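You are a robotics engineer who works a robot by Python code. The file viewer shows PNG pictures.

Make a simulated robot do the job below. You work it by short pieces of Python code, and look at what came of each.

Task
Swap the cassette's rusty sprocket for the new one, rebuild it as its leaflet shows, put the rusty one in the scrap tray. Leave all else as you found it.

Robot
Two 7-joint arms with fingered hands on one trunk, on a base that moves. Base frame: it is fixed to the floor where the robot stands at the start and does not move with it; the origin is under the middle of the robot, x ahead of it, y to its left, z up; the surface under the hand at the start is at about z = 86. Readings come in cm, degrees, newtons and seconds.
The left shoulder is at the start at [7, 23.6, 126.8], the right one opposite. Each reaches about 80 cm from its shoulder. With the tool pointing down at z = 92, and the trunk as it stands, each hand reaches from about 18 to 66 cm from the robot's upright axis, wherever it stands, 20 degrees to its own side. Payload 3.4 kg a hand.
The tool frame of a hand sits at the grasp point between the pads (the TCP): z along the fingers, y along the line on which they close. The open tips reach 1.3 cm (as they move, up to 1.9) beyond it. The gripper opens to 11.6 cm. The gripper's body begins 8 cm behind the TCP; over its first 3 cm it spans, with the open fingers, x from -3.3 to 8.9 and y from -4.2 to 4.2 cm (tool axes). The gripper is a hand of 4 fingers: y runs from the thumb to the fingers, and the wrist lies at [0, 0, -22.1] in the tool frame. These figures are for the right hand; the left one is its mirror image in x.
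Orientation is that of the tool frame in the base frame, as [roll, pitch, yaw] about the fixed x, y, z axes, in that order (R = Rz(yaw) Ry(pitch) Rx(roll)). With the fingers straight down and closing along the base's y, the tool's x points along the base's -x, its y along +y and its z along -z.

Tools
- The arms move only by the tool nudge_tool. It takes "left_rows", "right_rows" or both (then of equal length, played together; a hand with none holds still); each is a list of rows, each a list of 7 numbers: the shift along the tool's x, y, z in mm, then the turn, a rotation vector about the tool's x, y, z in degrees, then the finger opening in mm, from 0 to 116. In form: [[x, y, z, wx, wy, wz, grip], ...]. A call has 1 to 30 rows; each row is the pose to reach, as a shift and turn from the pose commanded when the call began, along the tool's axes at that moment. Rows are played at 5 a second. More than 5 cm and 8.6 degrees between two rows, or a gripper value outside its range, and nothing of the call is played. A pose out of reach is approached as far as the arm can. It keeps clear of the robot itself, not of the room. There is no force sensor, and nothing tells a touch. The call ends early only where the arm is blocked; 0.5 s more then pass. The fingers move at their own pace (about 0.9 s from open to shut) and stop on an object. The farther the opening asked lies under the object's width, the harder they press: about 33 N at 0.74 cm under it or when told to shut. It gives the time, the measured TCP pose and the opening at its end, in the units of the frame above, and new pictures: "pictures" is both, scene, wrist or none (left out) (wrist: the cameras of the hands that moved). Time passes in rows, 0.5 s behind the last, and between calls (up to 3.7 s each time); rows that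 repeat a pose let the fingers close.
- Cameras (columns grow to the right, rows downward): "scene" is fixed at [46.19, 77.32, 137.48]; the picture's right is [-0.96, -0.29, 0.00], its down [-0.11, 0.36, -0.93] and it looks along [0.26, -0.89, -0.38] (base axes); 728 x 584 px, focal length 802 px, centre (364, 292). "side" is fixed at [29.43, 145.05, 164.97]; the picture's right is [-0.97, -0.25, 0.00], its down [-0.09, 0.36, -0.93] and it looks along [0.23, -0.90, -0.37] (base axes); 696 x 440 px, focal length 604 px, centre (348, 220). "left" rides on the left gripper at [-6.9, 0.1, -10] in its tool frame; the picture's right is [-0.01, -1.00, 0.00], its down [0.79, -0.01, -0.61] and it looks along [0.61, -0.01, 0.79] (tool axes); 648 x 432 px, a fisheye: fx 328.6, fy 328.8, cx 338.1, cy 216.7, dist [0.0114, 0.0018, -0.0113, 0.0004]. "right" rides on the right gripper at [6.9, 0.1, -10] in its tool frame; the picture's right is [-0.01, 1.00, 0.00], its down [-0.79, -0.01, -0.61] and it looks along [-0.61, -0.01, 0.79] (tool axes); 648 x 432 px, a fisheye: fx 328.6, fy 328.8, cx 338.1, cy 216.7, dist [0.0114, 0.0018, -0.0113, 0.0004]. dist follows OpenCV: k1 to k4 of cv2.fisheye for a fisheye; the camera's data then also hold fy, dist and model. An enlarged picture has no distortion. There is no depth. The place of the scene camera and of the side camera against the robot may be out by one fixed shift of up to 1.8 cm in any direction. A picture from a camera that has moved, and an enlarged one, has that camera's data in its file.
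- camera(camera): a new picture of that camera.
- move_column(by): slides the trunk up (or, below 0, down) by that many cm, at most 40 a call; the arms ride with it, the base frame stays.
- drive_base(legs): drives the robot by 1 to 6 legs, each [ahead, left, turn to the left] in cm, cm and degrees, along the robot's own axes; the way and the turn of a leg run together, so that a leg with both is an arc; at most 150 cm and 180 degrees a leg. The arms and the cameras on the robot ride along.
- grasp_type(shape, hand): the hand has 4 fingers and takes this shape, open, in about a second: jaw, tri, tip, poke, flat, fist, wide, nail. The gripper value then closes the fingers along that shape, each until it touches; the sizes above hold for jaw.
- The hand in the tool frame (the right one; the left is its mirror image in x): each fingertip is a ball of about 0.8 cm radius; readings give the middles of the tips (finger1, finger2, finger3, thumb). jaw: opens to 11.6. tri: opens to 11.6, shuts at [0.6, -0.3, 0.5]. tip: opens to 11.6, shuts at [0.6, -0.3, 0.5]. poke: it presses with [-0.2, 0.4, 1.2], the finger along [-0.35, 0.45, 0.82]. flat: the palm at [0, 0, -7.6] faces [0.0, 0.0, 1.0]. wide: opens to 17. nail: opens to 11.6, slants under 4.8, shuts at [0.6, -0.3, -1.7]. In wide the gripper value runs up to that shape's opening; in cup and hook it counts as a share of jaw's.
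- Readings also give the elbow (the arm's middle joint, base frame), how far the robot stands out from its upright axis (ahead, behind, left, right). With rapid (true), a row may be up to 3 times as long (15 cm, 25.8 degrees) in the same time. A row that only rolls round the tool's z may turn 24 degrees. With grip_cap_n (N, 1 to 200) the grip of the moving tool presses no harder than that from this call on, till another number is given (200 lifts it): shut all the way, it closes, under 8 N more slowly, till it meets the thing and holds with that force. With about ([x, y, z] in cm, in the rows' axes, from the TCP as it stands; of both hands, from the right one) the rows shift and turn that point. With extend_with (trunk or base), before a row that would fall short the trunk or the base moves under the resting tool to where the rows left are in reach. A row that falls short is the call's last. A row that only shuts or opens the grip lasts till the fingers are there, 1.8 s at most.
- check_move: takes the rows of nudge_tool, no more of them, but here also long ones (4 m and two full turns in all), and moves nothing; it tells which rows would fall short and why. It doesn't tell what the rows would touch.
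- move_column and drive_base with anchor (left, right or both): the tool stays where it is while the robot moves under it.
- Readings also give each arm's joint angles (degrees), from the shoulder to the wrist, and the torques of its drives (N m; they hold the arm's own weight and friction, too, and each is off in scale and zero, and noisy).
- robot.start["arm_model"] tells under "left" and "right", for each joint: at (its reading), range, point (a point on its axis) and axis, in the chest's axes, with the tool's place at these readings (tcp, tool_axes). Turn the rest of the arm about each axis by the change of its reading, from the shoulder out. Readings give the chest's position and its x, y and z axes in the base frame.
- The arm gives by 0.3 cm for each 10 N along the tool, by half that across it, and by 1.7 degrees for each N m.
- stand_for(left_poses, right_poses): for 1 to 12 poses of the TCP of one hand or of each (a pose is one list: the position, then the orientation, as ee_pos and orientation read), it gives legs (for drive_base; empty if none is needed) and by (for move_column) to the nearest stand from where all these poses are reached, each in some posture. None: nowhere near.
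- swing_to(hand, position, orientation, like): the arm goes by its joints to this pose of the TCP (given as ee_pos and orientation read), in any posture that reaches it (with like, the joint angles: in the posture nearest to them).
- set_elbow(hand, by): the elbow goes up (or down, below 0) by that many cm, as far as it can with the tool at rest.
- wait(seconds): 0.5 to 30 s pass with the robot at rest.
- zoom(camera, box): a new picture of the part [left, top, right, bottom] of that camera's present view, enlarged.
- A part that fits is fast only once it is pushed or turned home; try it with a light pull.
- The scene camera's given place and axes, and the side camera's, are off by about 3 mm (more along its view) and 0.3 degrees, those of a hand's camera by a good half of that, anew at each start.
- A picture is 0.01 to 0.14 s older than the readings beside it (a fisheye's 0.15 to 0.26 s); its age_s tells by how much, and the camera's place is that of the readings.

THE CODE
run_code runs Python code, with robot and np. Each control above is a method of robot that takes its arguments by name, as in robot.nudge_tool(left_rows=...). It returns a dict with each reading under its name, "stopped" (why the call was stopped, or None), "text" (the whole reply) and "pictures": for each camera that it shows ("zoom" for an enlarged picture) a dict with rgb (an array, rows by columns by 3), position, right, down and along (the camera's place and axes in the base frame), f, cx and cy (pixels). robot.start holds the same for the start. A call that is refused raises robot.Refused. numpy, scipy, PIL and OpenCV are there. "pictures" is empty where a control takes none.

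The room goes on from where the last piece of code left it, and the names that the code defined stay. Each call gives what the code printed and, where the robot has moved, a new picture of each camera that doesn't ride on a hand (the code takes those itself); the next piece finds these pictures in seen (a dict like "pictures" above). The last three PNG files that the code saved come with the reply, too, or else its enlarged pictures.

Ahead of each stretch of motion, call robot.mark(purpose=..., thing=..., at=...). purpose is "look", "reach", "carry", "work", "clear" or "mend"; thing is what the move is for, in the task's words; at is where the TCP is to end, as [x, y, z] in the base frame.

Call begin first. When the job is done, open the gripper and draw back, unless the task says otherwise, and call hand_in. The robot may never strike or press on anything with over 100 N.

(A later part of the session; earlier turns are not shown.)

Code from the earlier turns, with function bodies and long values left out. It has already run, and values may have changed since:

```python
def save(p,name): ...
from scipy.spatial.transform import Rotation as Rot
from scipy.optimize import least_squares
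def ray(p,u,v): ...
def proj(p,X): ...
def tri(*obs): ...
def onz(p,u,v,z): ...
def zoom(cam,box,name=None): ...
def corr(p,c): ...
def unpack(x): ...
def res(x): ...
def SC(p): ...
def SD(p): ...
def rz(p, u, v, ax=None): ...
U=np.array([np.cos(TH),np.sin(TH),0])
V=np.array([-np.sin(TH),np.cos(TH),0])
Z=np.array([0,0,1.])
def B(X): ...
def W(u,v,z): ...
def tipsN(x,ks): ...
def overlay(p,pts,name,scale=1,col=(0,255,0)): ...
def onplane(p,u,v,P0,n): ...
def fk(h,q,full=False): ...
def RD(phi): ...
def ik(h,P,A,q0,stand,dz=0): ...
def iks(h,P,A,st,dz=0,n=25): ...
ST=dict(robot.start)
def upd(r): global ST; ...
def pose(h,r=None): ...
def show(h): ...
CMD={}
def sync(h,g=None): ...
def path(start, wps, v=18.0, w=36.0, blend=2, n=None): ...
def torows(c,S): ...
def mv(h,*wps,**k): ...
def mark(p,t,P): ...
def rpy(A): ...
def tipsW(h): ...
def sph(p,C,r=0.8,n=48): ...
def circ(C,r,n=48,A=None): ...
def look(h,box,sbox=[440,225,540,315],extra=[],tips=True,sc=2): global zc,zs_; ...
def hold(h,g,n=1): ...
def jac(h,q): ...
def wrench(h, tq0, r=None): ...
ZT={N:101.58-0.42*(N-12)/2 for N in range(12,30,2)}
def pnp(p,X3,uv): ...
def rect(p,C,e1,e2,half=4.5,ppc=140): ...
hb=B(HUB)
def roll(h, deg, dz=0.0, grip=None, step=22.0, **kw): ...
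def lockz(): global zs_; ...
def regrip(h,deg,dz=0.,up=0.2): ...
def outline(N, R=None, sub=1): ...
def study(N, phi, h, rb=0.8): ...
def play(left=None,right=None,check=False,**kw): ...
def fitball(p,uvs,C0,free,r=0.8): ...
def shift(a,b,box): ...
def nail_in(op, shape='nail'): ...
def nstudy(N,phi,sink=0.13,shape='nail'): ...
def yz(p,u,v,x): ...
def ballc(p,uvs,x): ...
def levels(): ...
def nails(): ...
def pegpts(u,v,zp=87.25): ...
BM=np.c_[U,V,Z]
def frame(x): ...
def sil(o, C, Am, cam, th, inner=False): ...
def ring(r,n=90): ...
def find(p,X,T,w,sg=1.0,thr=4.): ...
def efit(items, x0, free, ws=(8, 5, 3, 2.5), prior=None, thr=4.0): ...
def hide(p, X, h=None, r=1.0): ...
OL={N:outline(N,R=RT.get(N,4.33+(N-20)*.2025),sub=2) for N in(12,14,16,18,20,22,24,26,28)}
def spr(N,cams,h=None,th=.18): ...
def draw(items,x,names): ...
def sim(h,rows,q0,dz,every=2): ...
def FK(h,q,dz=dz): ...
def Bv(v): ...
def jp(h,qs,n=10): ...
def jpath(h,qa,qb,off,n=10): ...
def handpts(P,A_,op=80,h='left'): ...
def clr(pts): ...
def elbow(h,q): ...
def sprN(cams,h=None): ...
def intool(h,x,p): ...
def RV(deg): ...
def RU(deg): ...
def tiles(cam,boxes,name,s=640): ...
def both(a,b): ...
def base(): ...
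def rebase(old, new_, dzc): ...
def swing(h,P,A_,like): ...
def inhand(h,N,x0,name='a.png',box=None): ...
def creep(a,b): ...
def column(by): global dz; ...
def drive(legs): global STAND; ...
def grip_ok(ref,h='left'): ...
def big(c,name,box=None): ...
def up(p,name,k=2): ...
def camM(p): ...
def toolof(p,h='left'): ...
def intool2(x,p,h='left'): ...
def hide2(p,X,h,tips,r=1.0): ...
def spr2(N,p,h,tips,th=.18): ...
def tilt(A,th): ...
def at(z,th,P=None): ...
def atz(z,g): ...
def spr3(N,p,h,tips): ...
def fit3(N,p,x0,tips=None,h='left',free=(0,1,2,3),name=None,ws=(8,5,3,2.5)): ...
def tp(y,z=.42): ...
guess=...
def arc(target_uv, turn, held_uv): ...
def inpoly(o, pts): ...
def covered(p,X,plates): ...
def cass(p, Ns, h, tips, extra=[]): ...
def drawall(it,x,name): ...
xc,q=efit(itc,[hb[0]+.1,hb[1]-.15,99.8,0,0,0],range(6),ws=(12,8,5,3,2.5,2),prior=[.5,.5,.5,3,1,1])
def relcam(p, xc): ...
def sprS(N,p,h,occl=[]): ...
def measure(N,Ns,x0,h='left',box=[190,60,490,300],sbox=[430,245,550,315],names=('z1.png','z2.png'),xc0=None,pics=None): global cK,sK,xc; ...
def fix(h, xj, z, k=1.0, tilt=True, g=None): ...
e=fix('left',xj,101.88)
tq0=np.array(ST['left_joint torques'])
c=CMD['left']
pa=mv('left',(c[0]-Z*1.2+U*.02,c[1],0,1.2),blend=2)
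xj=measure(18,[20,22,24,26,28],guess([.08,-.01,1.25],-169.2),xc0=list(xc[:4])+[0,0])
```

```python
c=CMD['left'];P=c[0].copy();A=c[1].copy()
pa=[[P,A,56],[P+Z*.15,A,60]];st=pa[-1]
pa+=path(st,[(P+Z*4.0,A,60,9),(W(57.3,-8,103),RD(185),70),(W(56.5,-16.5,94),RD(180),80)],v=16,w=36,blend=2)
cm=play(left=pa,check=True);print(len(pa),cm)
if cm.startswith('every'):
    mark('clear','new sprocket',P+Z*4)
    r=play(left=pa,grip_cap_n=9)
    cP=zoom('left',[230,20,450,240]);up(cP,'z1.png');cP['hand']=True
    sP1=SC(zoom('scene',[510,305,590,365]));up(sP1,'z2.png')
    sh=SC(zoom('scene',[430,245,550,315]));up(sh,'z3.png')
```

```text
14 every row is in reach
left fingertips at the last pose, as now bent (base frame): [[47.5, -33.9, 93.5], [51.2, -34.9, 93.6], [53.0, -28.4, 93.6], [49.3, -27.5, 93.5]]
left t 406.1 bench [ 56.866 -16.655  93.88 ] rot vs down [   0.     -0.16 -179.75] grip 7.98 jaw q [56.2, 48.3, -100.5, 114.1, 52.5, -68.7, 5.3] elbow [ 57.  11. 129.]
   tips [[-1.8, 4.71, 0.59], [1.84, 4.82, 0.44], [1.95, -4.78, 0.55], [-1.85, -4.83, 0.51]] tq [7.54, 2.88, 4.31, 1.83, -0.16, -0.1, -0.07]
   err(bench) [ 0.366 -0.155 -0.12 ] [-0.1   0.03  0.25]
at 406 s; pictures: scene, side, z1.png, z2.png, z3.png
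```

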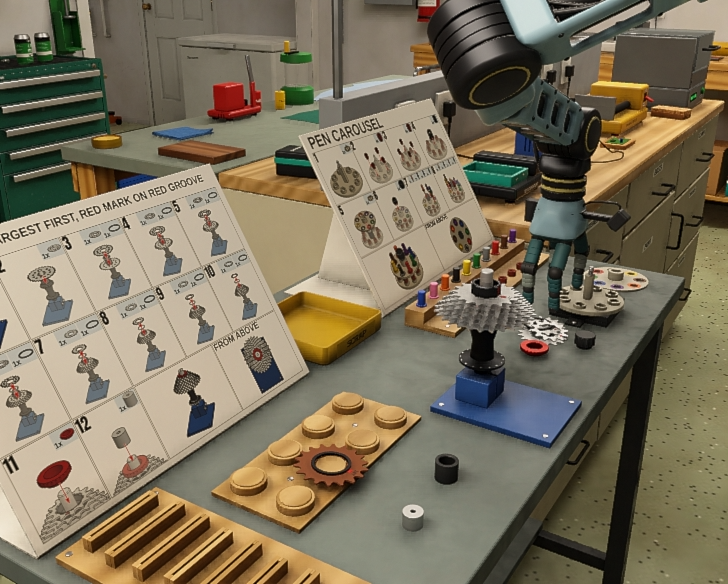

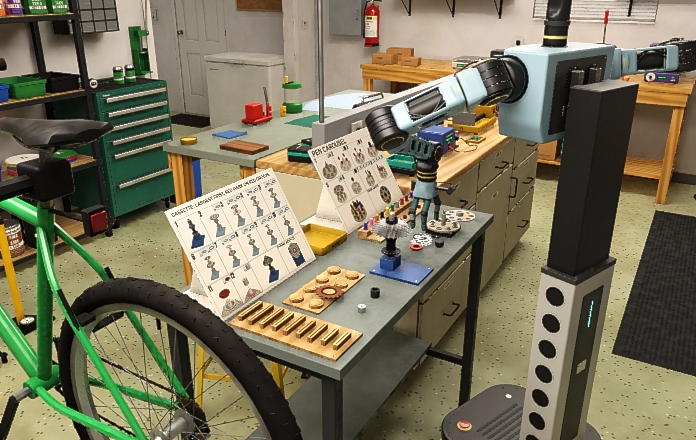

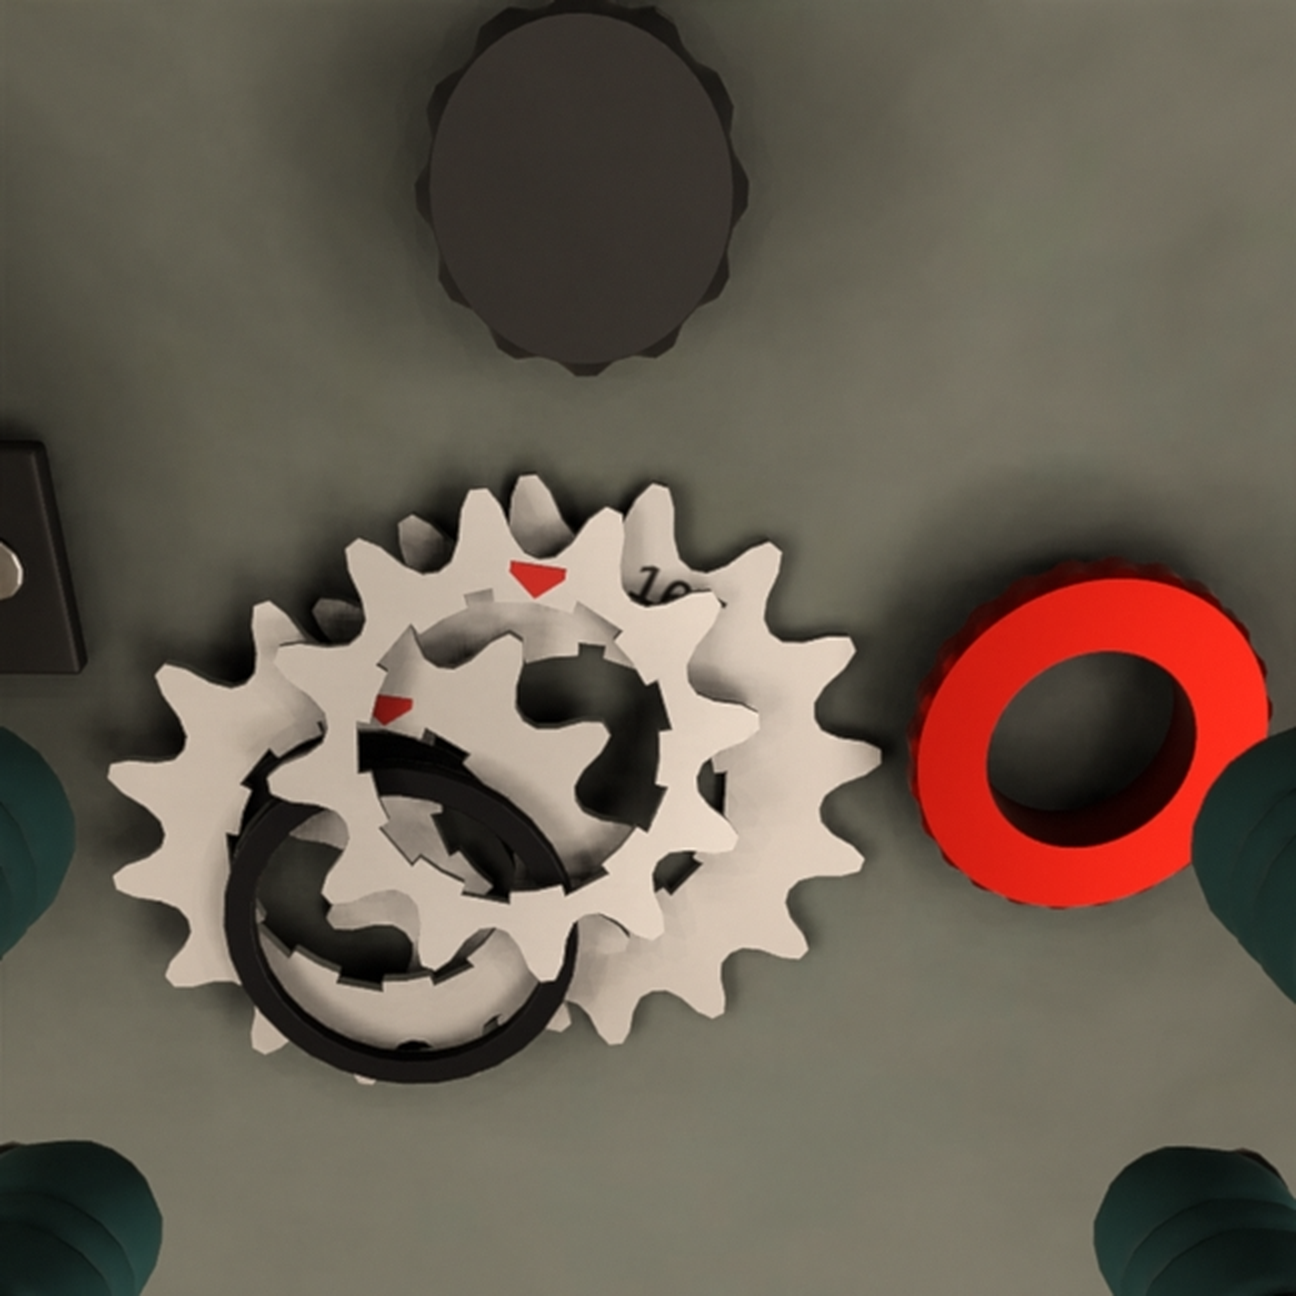

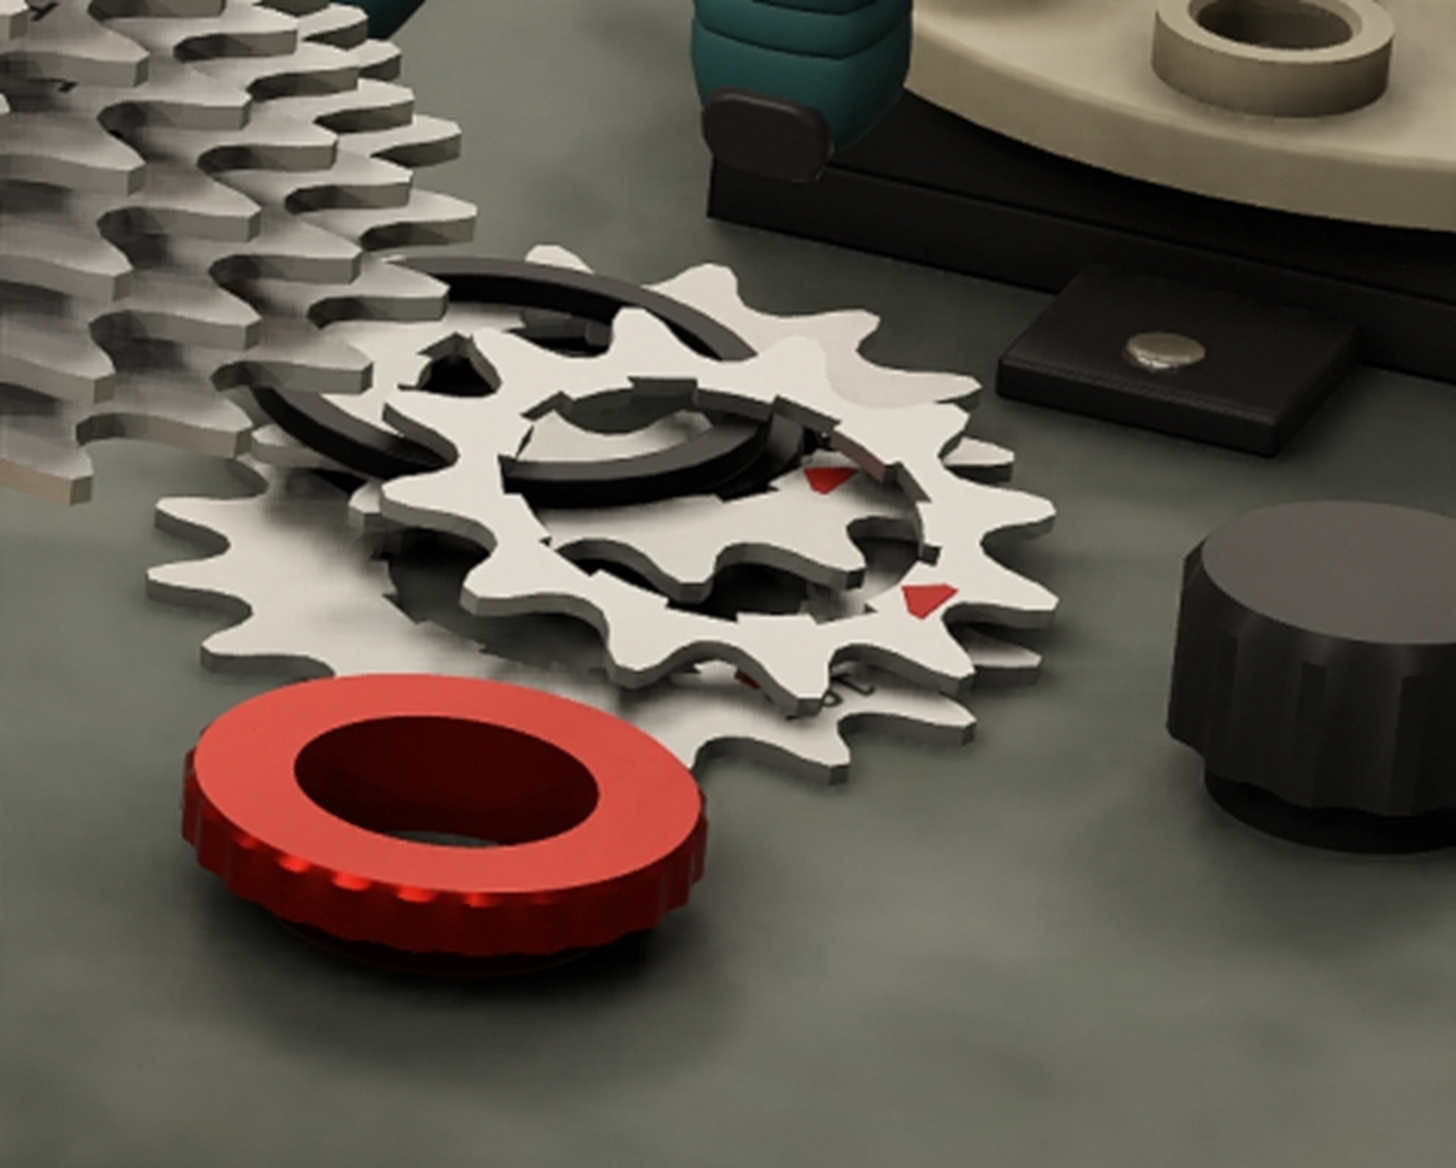

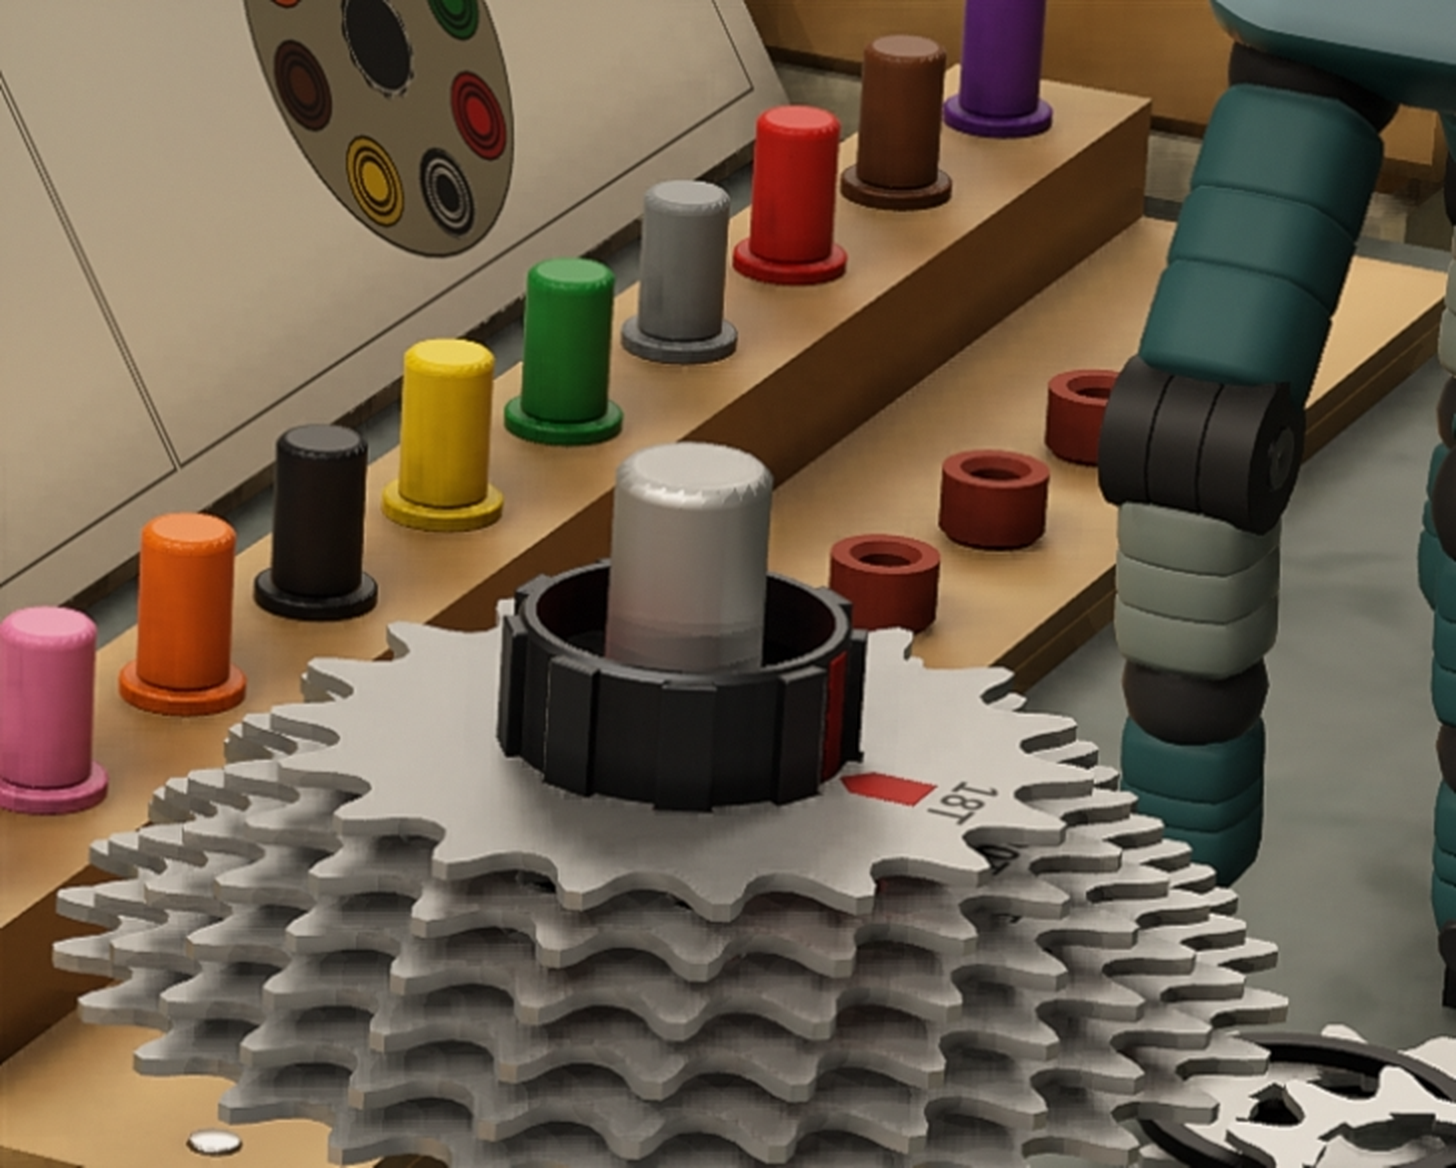

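```python
CMD['left'][0]=CMD['left'][0]+U*.33-V*.08
CMD['left'][1]=CMD['left'][1]
def circle(R,n=120): a=np.linspace(0,2*np.pi,n,endpoint=False);return np.c_[np.cos(a),np.sin(a)]*R
for nm,px,z in [('12',(510,745),86.7),('14',(385,855),86.3),('16',(590,765),85.93),('B',(402,925),86.7),('lock',(1092,745),86.8),('knob',(582,187),87.9)]:
    print(nm,B(onz(cP,px[0]/2,px[1]/2,z)).round(2))
for nm,a,b in [('mark12',(536,597),(921,617)),('mark14',(390,724),(826,493)),('lock',(1091,749),(447,781))]:
    print(nm,tri([(cP,a[0]/2,a[1]/2),(sP1,b[0]/2,b[1]/2)]) if False else '',end='')
    o1,d1=ray(cP,a[0]/2,a[1]/2);o2,d2=ray(sP1,b[0]/2,b[1]/2);t=np.linalg.lstsq(np.c_[d1,-d2],o2-o1,rcond=None)[0];print(B(o1+d1*t[0]).round(2),B(o2+d2*t[1]).round(2))
```

```text
12 [ 57.27 -18.18  86.7 ]
14 [ 58.83 -19.75  86.3 ]
16 [ 57.83 -17.31  85.93]
B [ 59.55 -19.55  86.7 ]
lock [ 57.15 -11.75  86.8 ]
knob [ 51.77 -17.3   87.9 ]
mark12 [ 55.82 -17.88  86.13] [ 55.45 -17.94  86.01]
mark14 [ 57.23 -19.57  86.24] [ 56.85 -19.62  86.09]
lock [ 57.21 -11.74  86.76] [ 57.09 -11.75  86.71]
at 406 s; pictures: none, as the robot has not moved
```

```python
OL['so']=ring(2.1,120);OL['si']=ring(1.775,120)
def covered(p,X,plates):
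    o=np.array(p['position']);m=np.zeros(len(X),bool)
    for pl in plates:
        N,C,Am=pl[:3]
        for dzz in (0,-.18):
            n=Am[:,2];t=((C+dzz*n-o)@n)/((X-o)@n);Y=(o+(X-o)*t[:,None]-C)@Am[:,:2];rr=np.hypot(*Y.T)
            ins=inpoly(OL[N],Y) if N in OL else rr<N
            if len(pl)>3: ins&=rr>pl[3]
            m|=(t<0.999)&ins
    return m
def part(N,cams,occl=[],h='left',tips=None):
    th=.24 if N=='s' else .18
    def it(x):
        C,Am=frame(x);out=[]
        for p in cams:
            XX=[];TT=[];MM=[]
            for o,inner in ([(OL['so'],False),(OL['si'],True)] if N=='s' else [(OL[N],False)]):
                X,T=sil(o,C,Am,p,0.,inner);X2,_=sil(o,C,Am,p,th,inner);side=np.linalg.norm(X-X2,axis=1)>.05
                if N=='s': XX+=[X2];TT+=[T];MM+=[np.ones(len(X),bool)]
                elif p.get('hand'): XX+=[X];TT+=[T];MM+=[np.ones(len(X),bool)]
                else: XX+=[X,X2];TT+=[T,T];MM+=[np.ones(len(X),bool),side&~covered(p,X2+0.06*(X2-C)/np.linalg.norm(X2-C,axis=1)[:,None],[(N,C,Am)])]
            X=np.vstack(XX);m=np.concatenate(MM)&~covered(p,X,occl)
            if h: m&=hide2(p,X,h,ST[h+'_fingertips'] if tips is None else tips) if p.get('hand') else hide(p,X,h)
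            out.append((p,X,np.vstack(TT),m))
        return out
    return it
cas=[(N,)+frame([hb[0],hb[1],ZT[N],0,0,0]) for N in (24,26,28)]
lock=[(2.15,)+frame([57.1,-11.75,86.72,0,0,0])]
pr=[.5,.5,.3,10,5,5]
x12,q=efit(part(12,[cP]),[57.35,-18.2,86.4,8,0,-10],range(6),ws=(16,10,6,4,3,2.5),prior=pr);print('12',x12.round(2),q)
o12=[(12,)+frame(x12)+(1.55,)]
xB,q=efit(part('s',[cP],o12),[59.6,-19.6,86.65,0,0,-8],[0,1,2,4,5],ws=(16,10,6,4,3,2.5),prior=pr);print('B',xB.round(2),q)
oB=[(2.15,)+frame(xB)+(1.7,)]
x14,q=efit(part(14,[cP],o12+oB),[58.85,-19.8,86.25,6,0,0],range(6),ws=(16,10,6,4,3,2.5),prior=pr);print('14',x14.round(2),q)
o14=[(14,)+frame(x14)+(1.55,)]
x16,q=efit(part(16,[cP],o12+oB+o14),[57.8,-17.3,85.93,16,0,0],[0,1,2,3],ws=(16,10,6,4,3,2.5),prior=pr);print('16',x16.round(2),q)
pts=[X[m] for it,x in((part(12,[cP]),x12),(part('s',[cP],o12),xB),(part(14,[cP],o12+oB),x14),(part(16,[cP],o12+oB+o14),x16)) for p,X,T,m in it(x)]
overlay(cP,np.vstack(pts),'z1.png',2)
```

```text
12 [ 57.66 -18.32  85.75   2.78 -20.9   -0.72] (82, 0.76, 0.56)
B [ 59.02 -19.28  87.54   0.    -8.    -6.3 ] (160, 0.82, 0.27)
14 [ 58.29 -19.59  87.51   9.09  10.31   1.9 ] (54, 0.74, 0.51)
16 [ 58.05 -17.47  86.17  18.97   0.     0.  ] (207, 0.99, 0.25)
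at 406 s; pictures: z1.png
```

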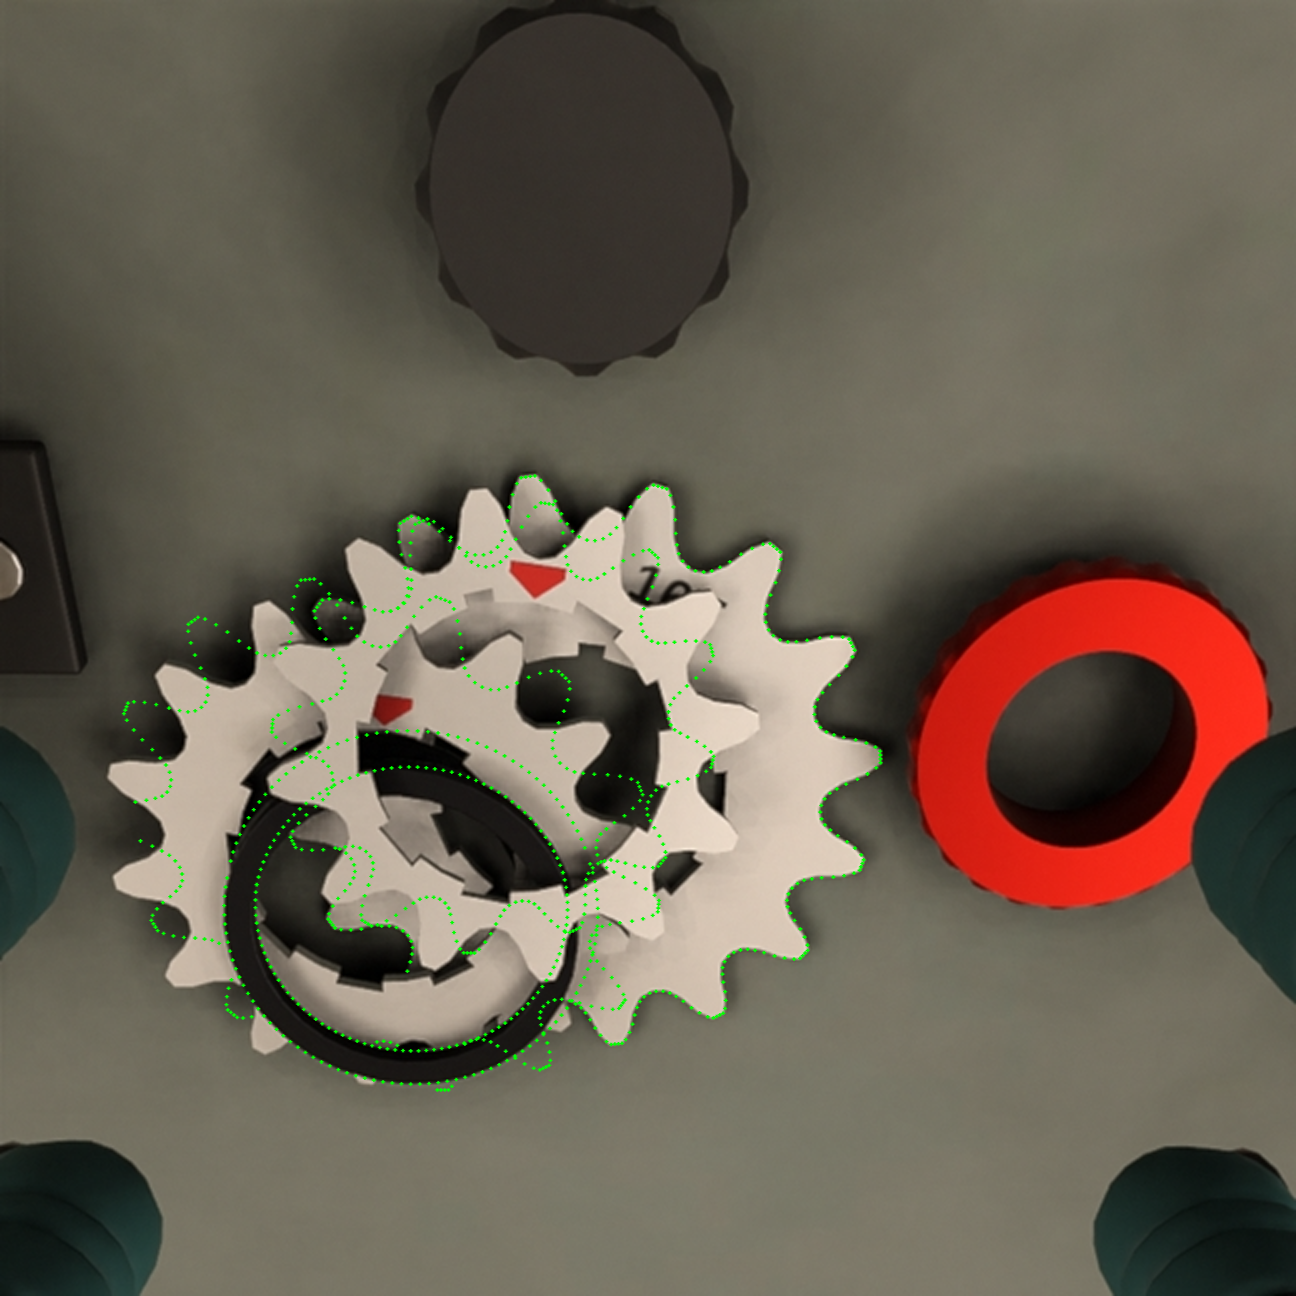

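```python
def tipsOf(N):
    o=OL[N];r=np.hypot(*o.T);a=np.arctan2(o[:,1],o[:,0]);ph=np.angle(np.sum((r-r.mean())*np.exp(1j*N*a)))/N
    aa=ph+np.arange(N)*2*np.pi/N;return np.c_[np.cos(aa),np.sin(aa),0*aa]*r.max(),np.degrees(ph)
def tipfit(N,obs,x0,free=range(6),pr=[.5,.5,.3,8,8,8]):
    Tt=tipsOf(N)[0];free=list(free);x=np.array(x0,float)
    def f(y):
        z=x.copy();z[free]=y;C,Am=frame(z);X=C+Tt@Am.T;o=[]
        for p,pts in obs:
            Q=proj(p,X);pts=np.array(pts)/2;d=pts[:,None]-Q[None];k=np.argmin(np.linalg.norm(d,axis=2),1);o.append(d[np.arange(len(k)),k].ravel())
        return np.r_[np.concatenate(o),((z-x0)/pr)[free]]
    best=None
    for dy in (-12,-6,0,6,12):
        y=x.copy();y[3]+=dy;s=least_squares(f,y[free],loss='soft_l1')
        if best is None or s.cost<best.cost: best=s
    x[free]=best.x;return x,round(float(np.median(np.abs(best.fun))),2)
t12=[(480,490),(610,510),(712,598),(757,718),(733,845),(657,933),(547,980),(428,965),(270,787),(278,650),(352,543)]
s12=[(1052,600),(1050,505),(960,408),(803,338),(632,310),(472,332),(387,410),(385,492),(470,587),(627,668),(810,698),(968,678)]
t14=[(112,770),(118,885),(172,982),(262,1050),(365,1082),(562,1025),(607,730),(515,636),(262,603),(162,668)]
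print(tipsOf(12)[1],tipsOf(14)[1],tipsOf(16)[1],tipsOf(18)[1])
x12,q=tipfit(12,[(cP,t12)],[57.4,-18.2,86.6,8,0,-10]);print(x12.round(2),q)
x12s,q=tipfit(12,[(sP1,s12)],[57.1,-18.2,86.4,x12[3],x12[4],x12[5]],free=[0,2,3,4,5]);print(x12s.round(2),q)
x14,q=tipfit(14,[(cP,t14)],[58.85,-19.8,86.5,6,0,0]);print(x14.round(2),q)
x12,q=efit(part(12,[cP]),x12,range(6),ws=(5,4,3,2.5),prior=pr);print('12',x12.round(2),q)
o12=[(12,)+frame(x12)+(1.55,)]
xB,q=efit(part('s',[cP],o12),[59.6,-19.6,86.9,0,0,-5],[0,1,2,4,5],ws=(10,6,4,3,2.5),prior=[.5,.5,.03,10,3,3]);print('B',xB.round(2),q)
oB=[(2.15,)+frame(xB)+(1.7,)]
x14,q=efit(part(14,[cP],o12+oB),x14,range(6),ws=(5,4,3,2.5),prior=pr);print('14',x14.round(2),q)
o14=[(14,)+frame(x14)+(1.55,)]
pts=[X[m] for it,x in((part(12,[cP]),x12),(part('s',[cP],o12),xB),(part(14,[cP],o12+oB),x14),(part(16,[cP],o12+oB+o14),x16)) for p,X,T,m in it(x)]
overlay(cP,np.vstack(pts),'z1.png',2)
```

```text
14.999999999999977 -6.696973842329317e-15 11.25 -8.919876822210787e-15
[ 57.34 -18.14  86.7   21.87  -5.43 -10.2 ] 0.41
[ 57.27 -18.2   86.49  21.76  -6.02  -8.27] 0.58
[ 58.78 -19.8   86.52  18.51  -0.64  -2.11] 0.34
12 [ 57.31 -18.12  86.83  21.71  -5.53  -8.68] (245, 0.97, 0.25)
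B [ 59.63 -19.55  86.82   0.    -0.53  -1.11] (170, 0.95, 0.22)
14 [ 58.76 -19.79  86.61  18.42  -0.36  -1.53] (182, 0.97, 0.25)
at 406 s; pictures: z1.png
```

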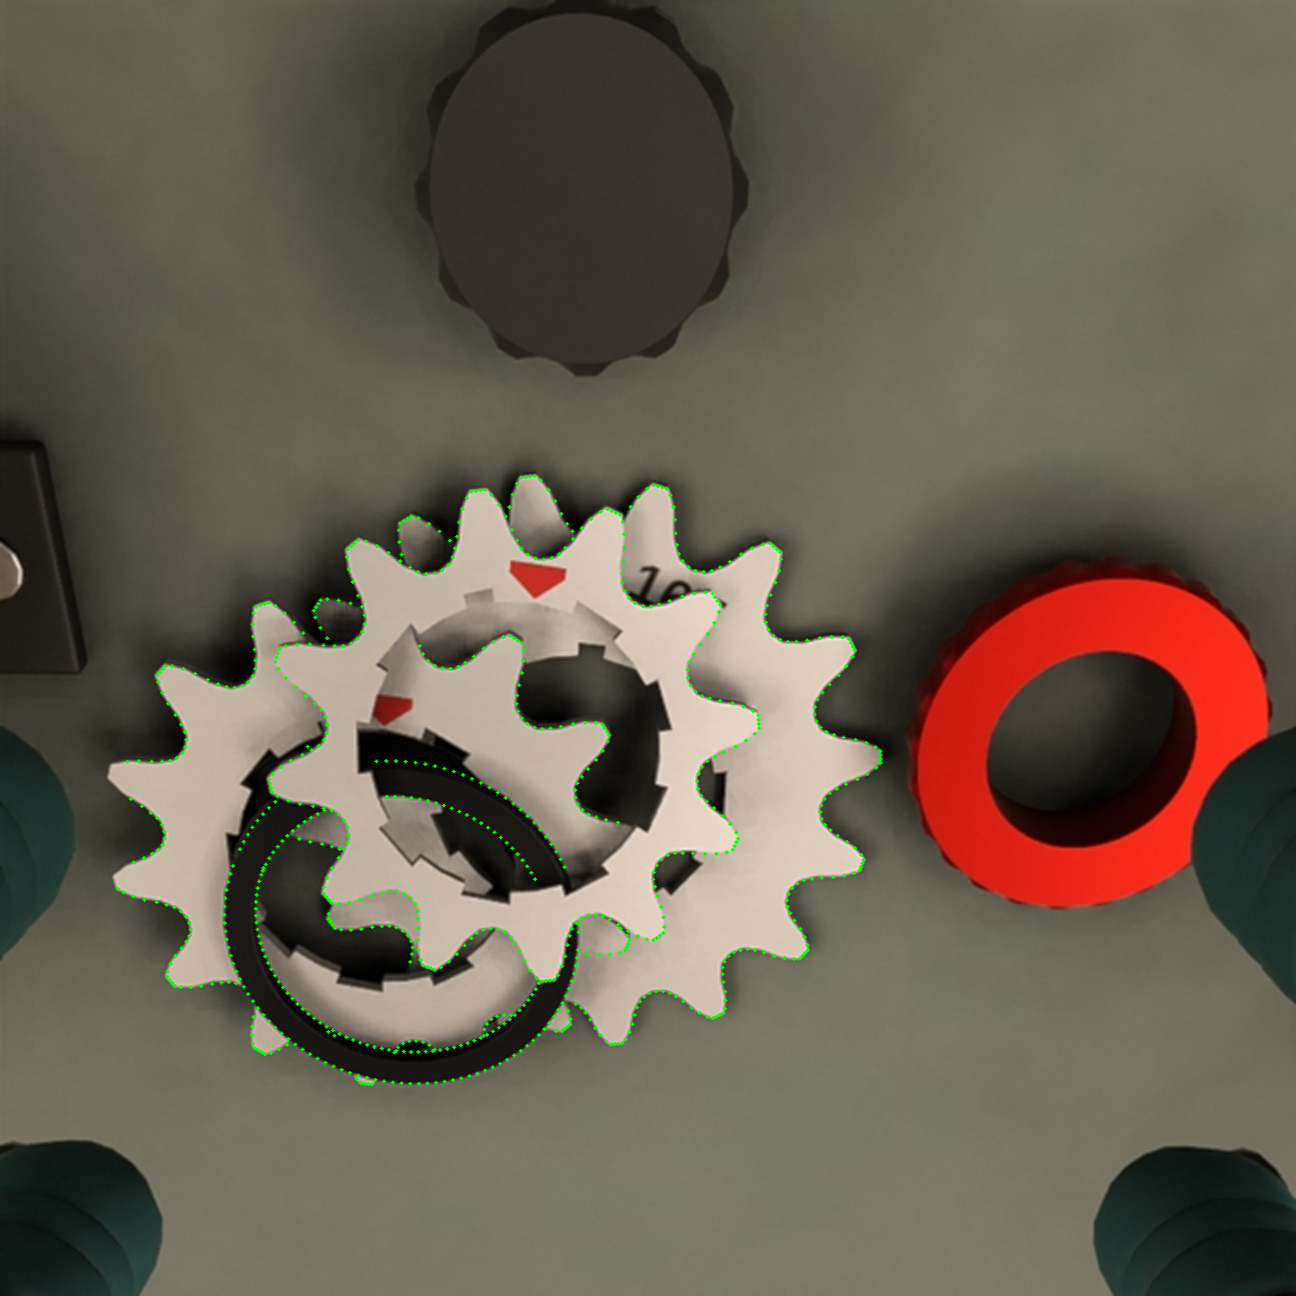

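```python
x12[3]-=30;x14[3]-=360/14
pL=big('left','v_left.png')
sW=SC(zoom('scene',[400,260,660,450]));up(sW,'z2.png')
```

```text
at 406 s; pictures: v_left.png, z2.png
```

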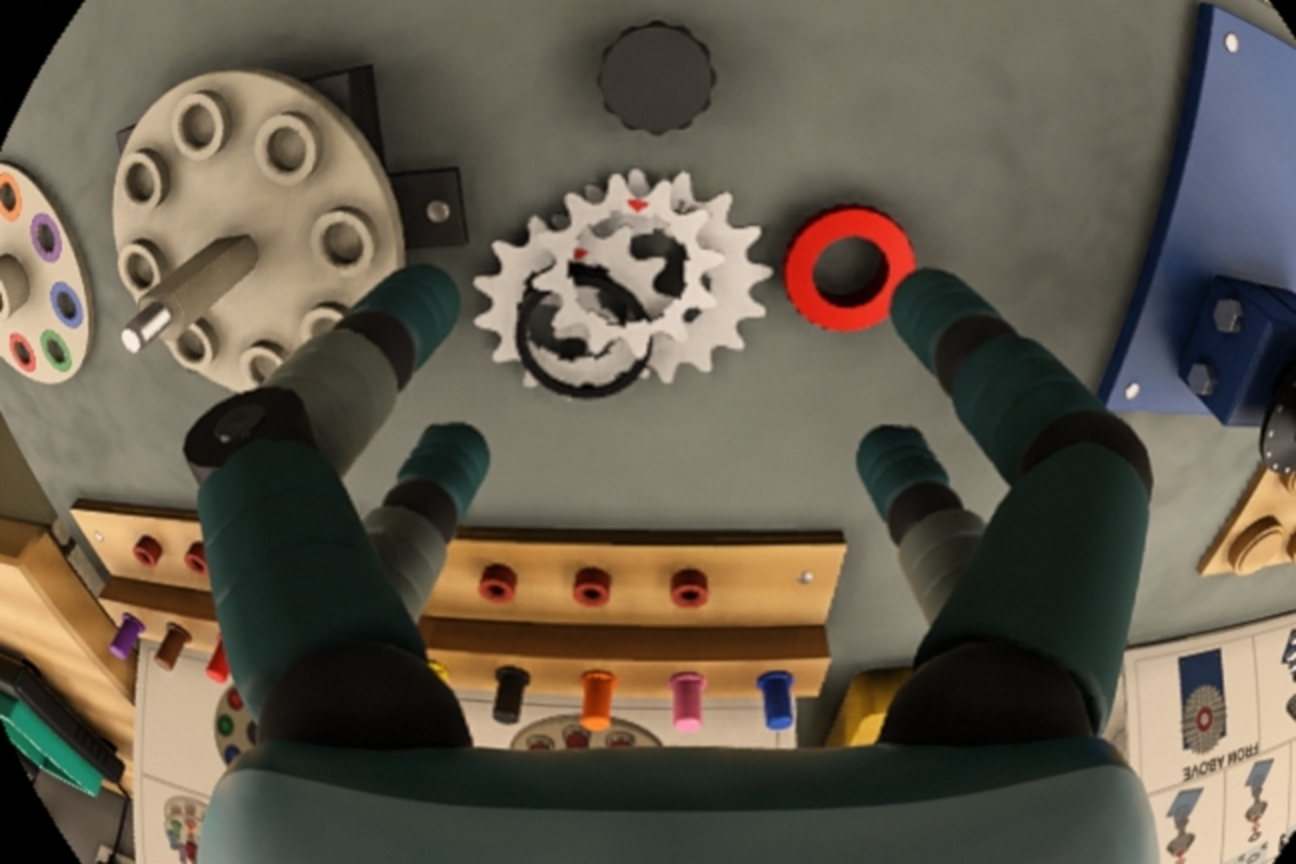

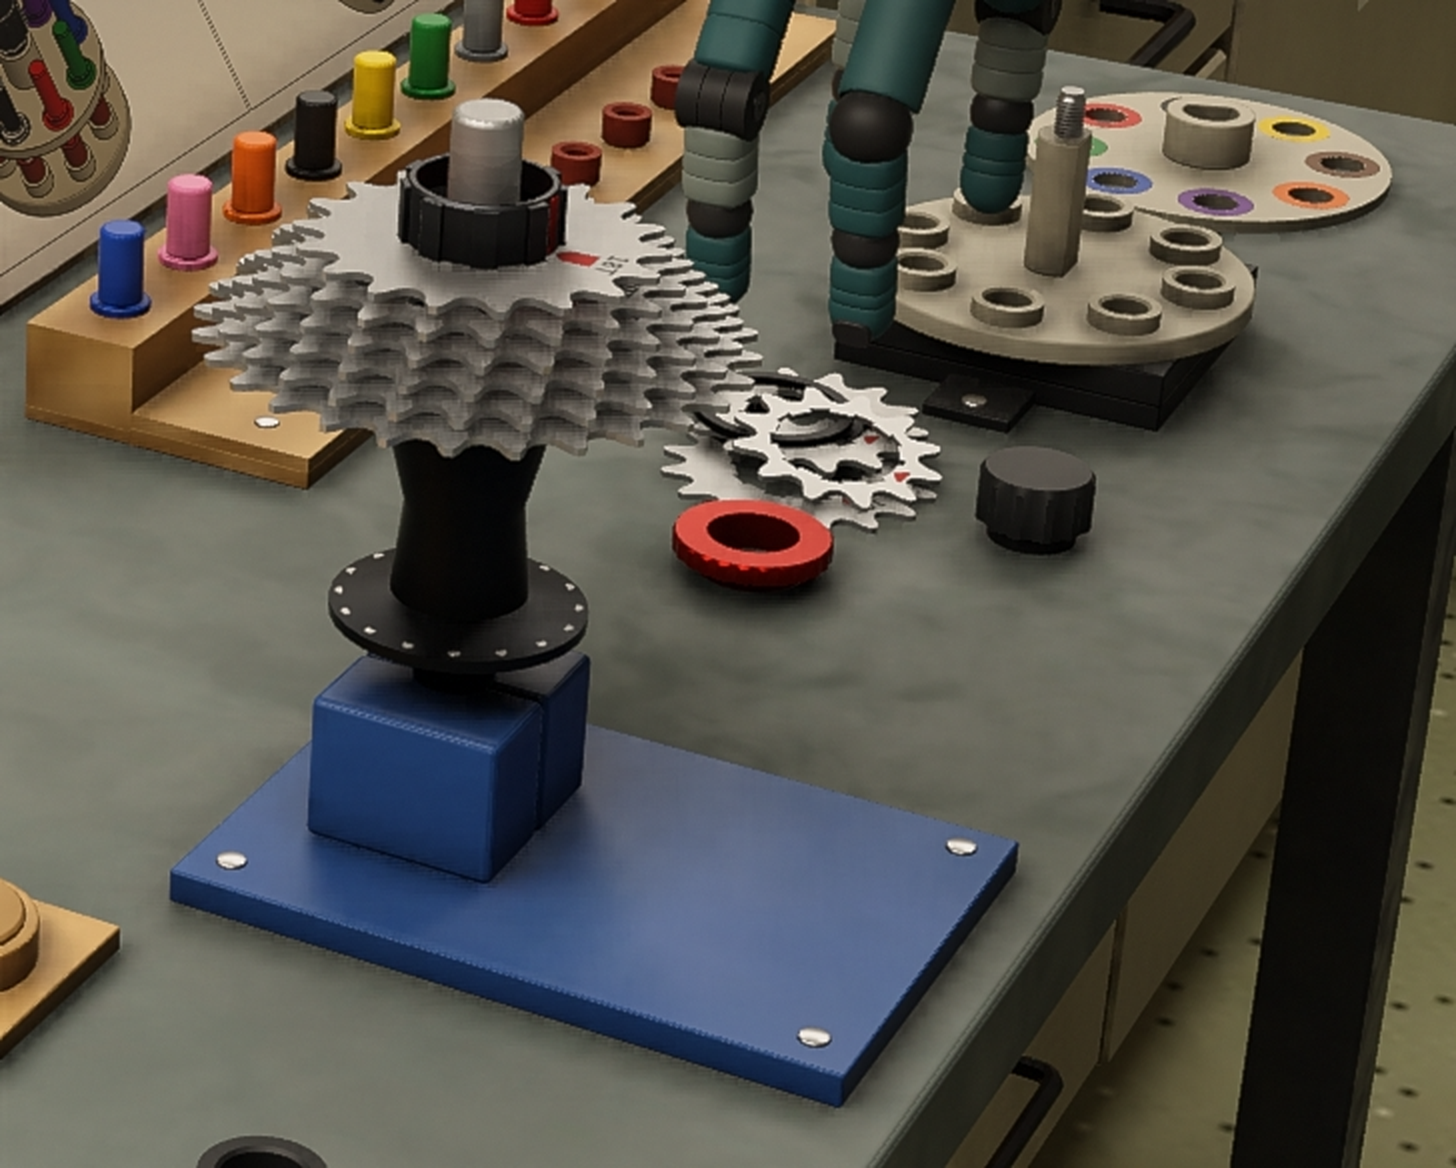

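```python
def tr(p1,a,p2,b):
    o1,d1=ray(p1,a[0]/2,a[1]/2);o2,d2=ray(p2,b[0]/2,b[1]/2);t=np.linalg.lstsq(np.c_[d1,-d2],o2-o1,rcond=None)[0];return B(o1+d1*t[0]).round(2),B(o2+d2*t[1]).round(2)
print('post top',tr(pL,(131,340),sW,(1072,92)));print('tab screw',tr(pL,(438,210),sW,(973,399)));print('plate',tr(pL,(1231,42),sW,(961,846)))
for px in [(405,255),(113,210),(235,70)]: print('disc edge',B(onz(pL,px[0]/2,px[1]/2,88.4)).round(2))
print('disc edge scene',B(onz(sW,1090/2,348/2,88.3)).round(2),B(onz(sW,1254/2,282/2,88.3)).round(2))
for px in [(467,243),(459,168),(845,540),(460,537),(1102,392),(1205,5)]: print(px,B(onz(pL,px[0]/2,px[1]/2,86.4)).round(2))
print('knob',tr(cP,(582,187),sW,(1037,466)))
```

```text
post top (array([ 55.68, -30.08,  92.98]), array([ 55.5 , -30.11,  92.92]))
tab screw (array([ 55.53, -23.71,  86.16]), array([ 55.46, -23.73,  86.14]))
plate (array([47.78,  0.3 , 86.57]), array([47.67,  0.28, 86.56]))
disc edge [ 56.01 -23.98  88.4 ]
disc edge [ 53.38 -34.3   88.4 ]
disc edge [ 50.26 -28.21  88.4 ]
disc edge scene [ 52.53 -23.8   88.3 ] [ 50.11 -30.57  88.3 ]
(467, 243) [ 56.52 -22.87  86.4 ]
(459, 168) [ 54.25 -22.83  86.4 ]
(845, 540) [68.63 -9.96 86.4 ]
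(460, 537) [ 68.76 -25.38  86.4 ]
(1102, 392) [61.26 -0.99 86.4 ]
(1205, 5) [46.93 -0.96 86.4 ]
knob (array([ 51.8 , -17.31,  87.65]), array([ 51.79, -17.31,  87.64]))
at 406 s; pictures: none, as the robot has not moved
```

```python
DZ=-0.24
def tz(x): y=np.array(x,float).copy();y[2]+=DZ;return y
X12,XB,X14,X16=tz(x12),tz(xB),tz(x14),tz(x16);XB[2]=86.61
OBS={'lock':(57.15,-11.75,2.15,86.75),'knob':(51.8,-17.3,1.58,87.65),'caro':(55.55,-30.1,6.3,88.6),'post':(55.55,-30.1,.9,93.),'cass':(hb[0],hb[1],6.,101.)}
def height(Xb,plates):
    h=np.full(len(Xb),85.75)
    for x,ro,ri in plates:
        C,Am=frame(x);n=BM.T@Am[:,2];d=Xb[:,:2]-x[:2];r=np.hypot(*d.T);z=x[2]-(d@n[:2])/n[2];h=np.where((r<ro)&(r>ri),np.maximum(h,z),h)
    return h
def fingers(y,out=.12):
    balls=[];nails=[]
    for sx in(1,-1):
        for sy in(1,-1):
            t=np.array([1.9*sx,y*sy,.45]);k=np.array([1.9*sx,(y*.55+3.6)*sy,-3.6])
            balls+=[np.r_[t+(k-t)*f,.8+.3*f] for f in np.linspace(0,1,8)]+[np.r_[1.9*sx,(y+.6)*sy,.85,.45]]
            nails.append(np.array([[sx*a,(y+out+b)*sy,1.5-b*.9] for a in np.linspace(1.42,2.38,6) for b in (0,.15,.3,.5)]))
    return np.array(balls),nails
def clear(P,A,y,obs=None):
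    bl,_=fingers(y);Xb=np.array([B(P+A@b[:3]) for b in bl]);o={}
    for k,(u,v,R,zt) in (OBS if obs is None else obs).items():
        dr=np.maximum(np.hypot(Xb[:,0]-u,Xb[:,1]-v)-R,0);dzz=np.maximum(Xb[:,2]-zt,0)
        if k=='cass': dzz=np.maximum(dzz,np.maximum(97.5-Xb[:,2],0))
        o[k]=round(float(np.min(np.hypot(dr,dzz)-bl[:,3])),2)
    return o
def gripframe(x,phi,f=1.,zt=1.32):
    C,_=frame(x);R=BM@Rot.from_euler('xy',np.array(x[4:6])*f,degrees=True).as_matrix()@BM.T;A=R@RD(phi);return C-A[:,2]*zt,A
def room(x,phi,ys,plates,f=1.):
    # how far the nails can go below the flat-grip depth (nail tip level with the underside)
    P,A=gripframe(x,phi,f);out=[]
    for i in range(4):
        m=[]
        for y in ys:
            Xb=np.array([B(P+A@n) for n in fingers(y)[1][i]]);m.append(np.min(Xb[:,2]-height(Xb,plates)))
        out.append(min(m))
    return np.round(out,2)
pl=[(XB,2.1,1.775),(X14,3.12,1.6),(X16,3.52,1.6)]
for phi in range(90,271,10):
    P,A=gripframe(X12,phi,zt=1.2)
    print(phi,room(X12,phi,[2.5,2.35,2.2],pl),clear(P,A,2.5))
```

```text
90 [ 0.41  0.97 -0.09  0.61] {'lock': 2.07, 'knob': -0.08, 'caro': 3.1, 'post': 8.5, 'cass': 14.88}
100 [ 0.49  0.69 -0.08  0.51] {'lock': 1.7, 'knob': -0.51, 'caro': 2.66, 'post': 8.06, 'cass': 14.11}
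110 [ 0.13  0.48 -0.02  0.41] {'lock': 1.21, 'knob': -0.68, 'caro': 2.12, 'post': 7.44, 'cass': 13.41}
120 [0.14 0.44 0.07 0.31] {'lock': 0.78, 'knob': -0.62, 'caro': 1.66, 'post': 6.66, 'cass': 12.83}
130 [0.21 0.18 0.12 0.21] {'lock': 0.45, 'knob': -0.35, 'caro': 1.34, 'post': 5.97, 'cass': 12.37}
140 [0.29 0.22 0.18 0.12] {'lock': 0.24, 'knob': 0.16, 'caro': 1.19, 'post': 5.48, 'cass': 12.08}
150 [0.35 0.28 0.26 0.05] {'lock': 0.12, 'knob': 0.72, 'caro': 1.22, 'post': 5.21, 'cass': 11.96}
160 [ 0.19  0.64  0.34 -0.03] {'lock': 0.24, 'knob': 1.3, 'caro': 1.4, 'post': 5.22, 'cass': 12.01}
170 [ 0.22  0.55  0.43 -0.08] {'lock': 0.56, 'knob': 1.83, 'caro': 1.71, 'post': 5.5, 'cass': 12.23}
180 [ 0.75  0.45  0.13 -0.09] {'lock': 0.93, 'knob': 1.58, 'caro': 1.4, 'post': 5.55, 'cass': 12.12}
190 [ 0.95  0.36  0.16 -0.09] {'lock': 0.71, 'knob': 1.05, 'caro': 1.22, 'post': 5.24, 'cass': 11.97}
200 [ 0.62  0.27  0.2  -0.08] {'lock': 0.32, 'knob': 0.5, 'caro': 1.18, 'post': 5.2, 'cass': 11.99}
210 [ 0.56  0.19  0.27 -0.06] {'lock': 0.13, 'knob': -0.1, 'caro': 1.28, 'post': 5.43, 'cass': 12.18}
220 [ 0.51  0.12  0.35 -0.03] {'lock': 0.18, 'knob': -0.56, 'caro': 1.52, 'post': 5.91, 'cass': 12.54}
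230 [0.27 0.06 0.2  0.02] {'lock': 0.34, 'knob': -0.68, 'caro': 1.9, 'post': 6.57, 'cass': 13.04}
240 [0.21 0.   0.24 0.09] {'lock': 0.65, 'knob': -0.61, 'caro': 2.34, 'post': 7.37, 'cass': 13.66}
250 [ 0.17 -0.06  0.31  0.26] {'lock': 1.05, 'knob': -0.3, 'caro': 2.86, 'post': 8.23, 'cass': 14.37}
260 [ 0.31 -0.09  0.97  0.33] {'lock': 1.54, 'knob': 0.22, 'caro': 3.34, 'post': 8.74, 'cass': 15.15}
270 [ 0.61 -0.09  0.97  0.41] {'lock': 2.07, 'knob': -0.08, 'caro': 3.1, 'post': 8.5, 'cass': 14.88}
at 406 s; pictures: none, as the robot has not moved
```

```python
Pg,Ag=gripframe(x12,146,f=.9,zt=1.2)
Pg=Pg+Z*DZ*.5
pa=mv('left',(Pg-Ag[:,2]*3.5,Ag,36),(Pg-Ag[:,2]*1.5,Ag,34,5),v=10,w=36,blend=2)
cm=play(left=pa,check=True);print(len(pa),cm)
if cm.startswith('every'):
    mark('reach','12T sprocket',Pg)
    r=play(left=pa,grip_cap_n=8)
    cQ=zoom('left',[220,100,460,320]);cQ['hand']=True;sQ=SC(zoom('scene',[510,295,590,365]));up(sQ,'z2.png')
    it=part(12,[cQ]);xq,q=efit(it,x12,[0,1,2],ws=(25,16,10,6),prior=pr);xq,q=efit(it,xq,range(6),ws=(6,4,3,2.5),prior=pr);c_,Am=intool2(xq,cQ);print(xq.round(2),q,c_.round(3),Am[:2,2].round(3));draw(it,xq,['z1.png'])
```

```text
8 every row is in reach
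left fingertips at the last pose, as now bent (base frame): [[45.2, -34.2, 88.5], [47.6, -37.1, 89.1], [54.9, -30.9, 89.2], [52.6, -28.1, 88.6]]
left t 408.3 bench [ 56.955 -17.907  89.43 ] rot vs down [-11.96   3.15 145.17] grip 3.35 jaw q [55.6, 44.1, -110.4, 109.6, 36.3, -58.4, -17.4] elbow [ 57.  10. 128.]
   tips [[-1.81, 2.45, 0.37], [1.89, 2.5, 0.41], [1.94, -2.46, 0.51], [-1.82, -2.4, 0.52]] tq [6.89, 1.84, 3.87, 1.69, -0.23, -0.2, -0.05]
   err(bench) [ 0.015 -0.024  0.052] [ 0.04 -0.13 -0.07]
[ 57.31 -18.1   86.8   -8.29  -5.62  -8.41] (160, 0.93, 0.26) [-0.084  0.023  2.631] [-0.013 -0.003]
at 408 s; pictures: scene, side, z2.png, z1.png
```

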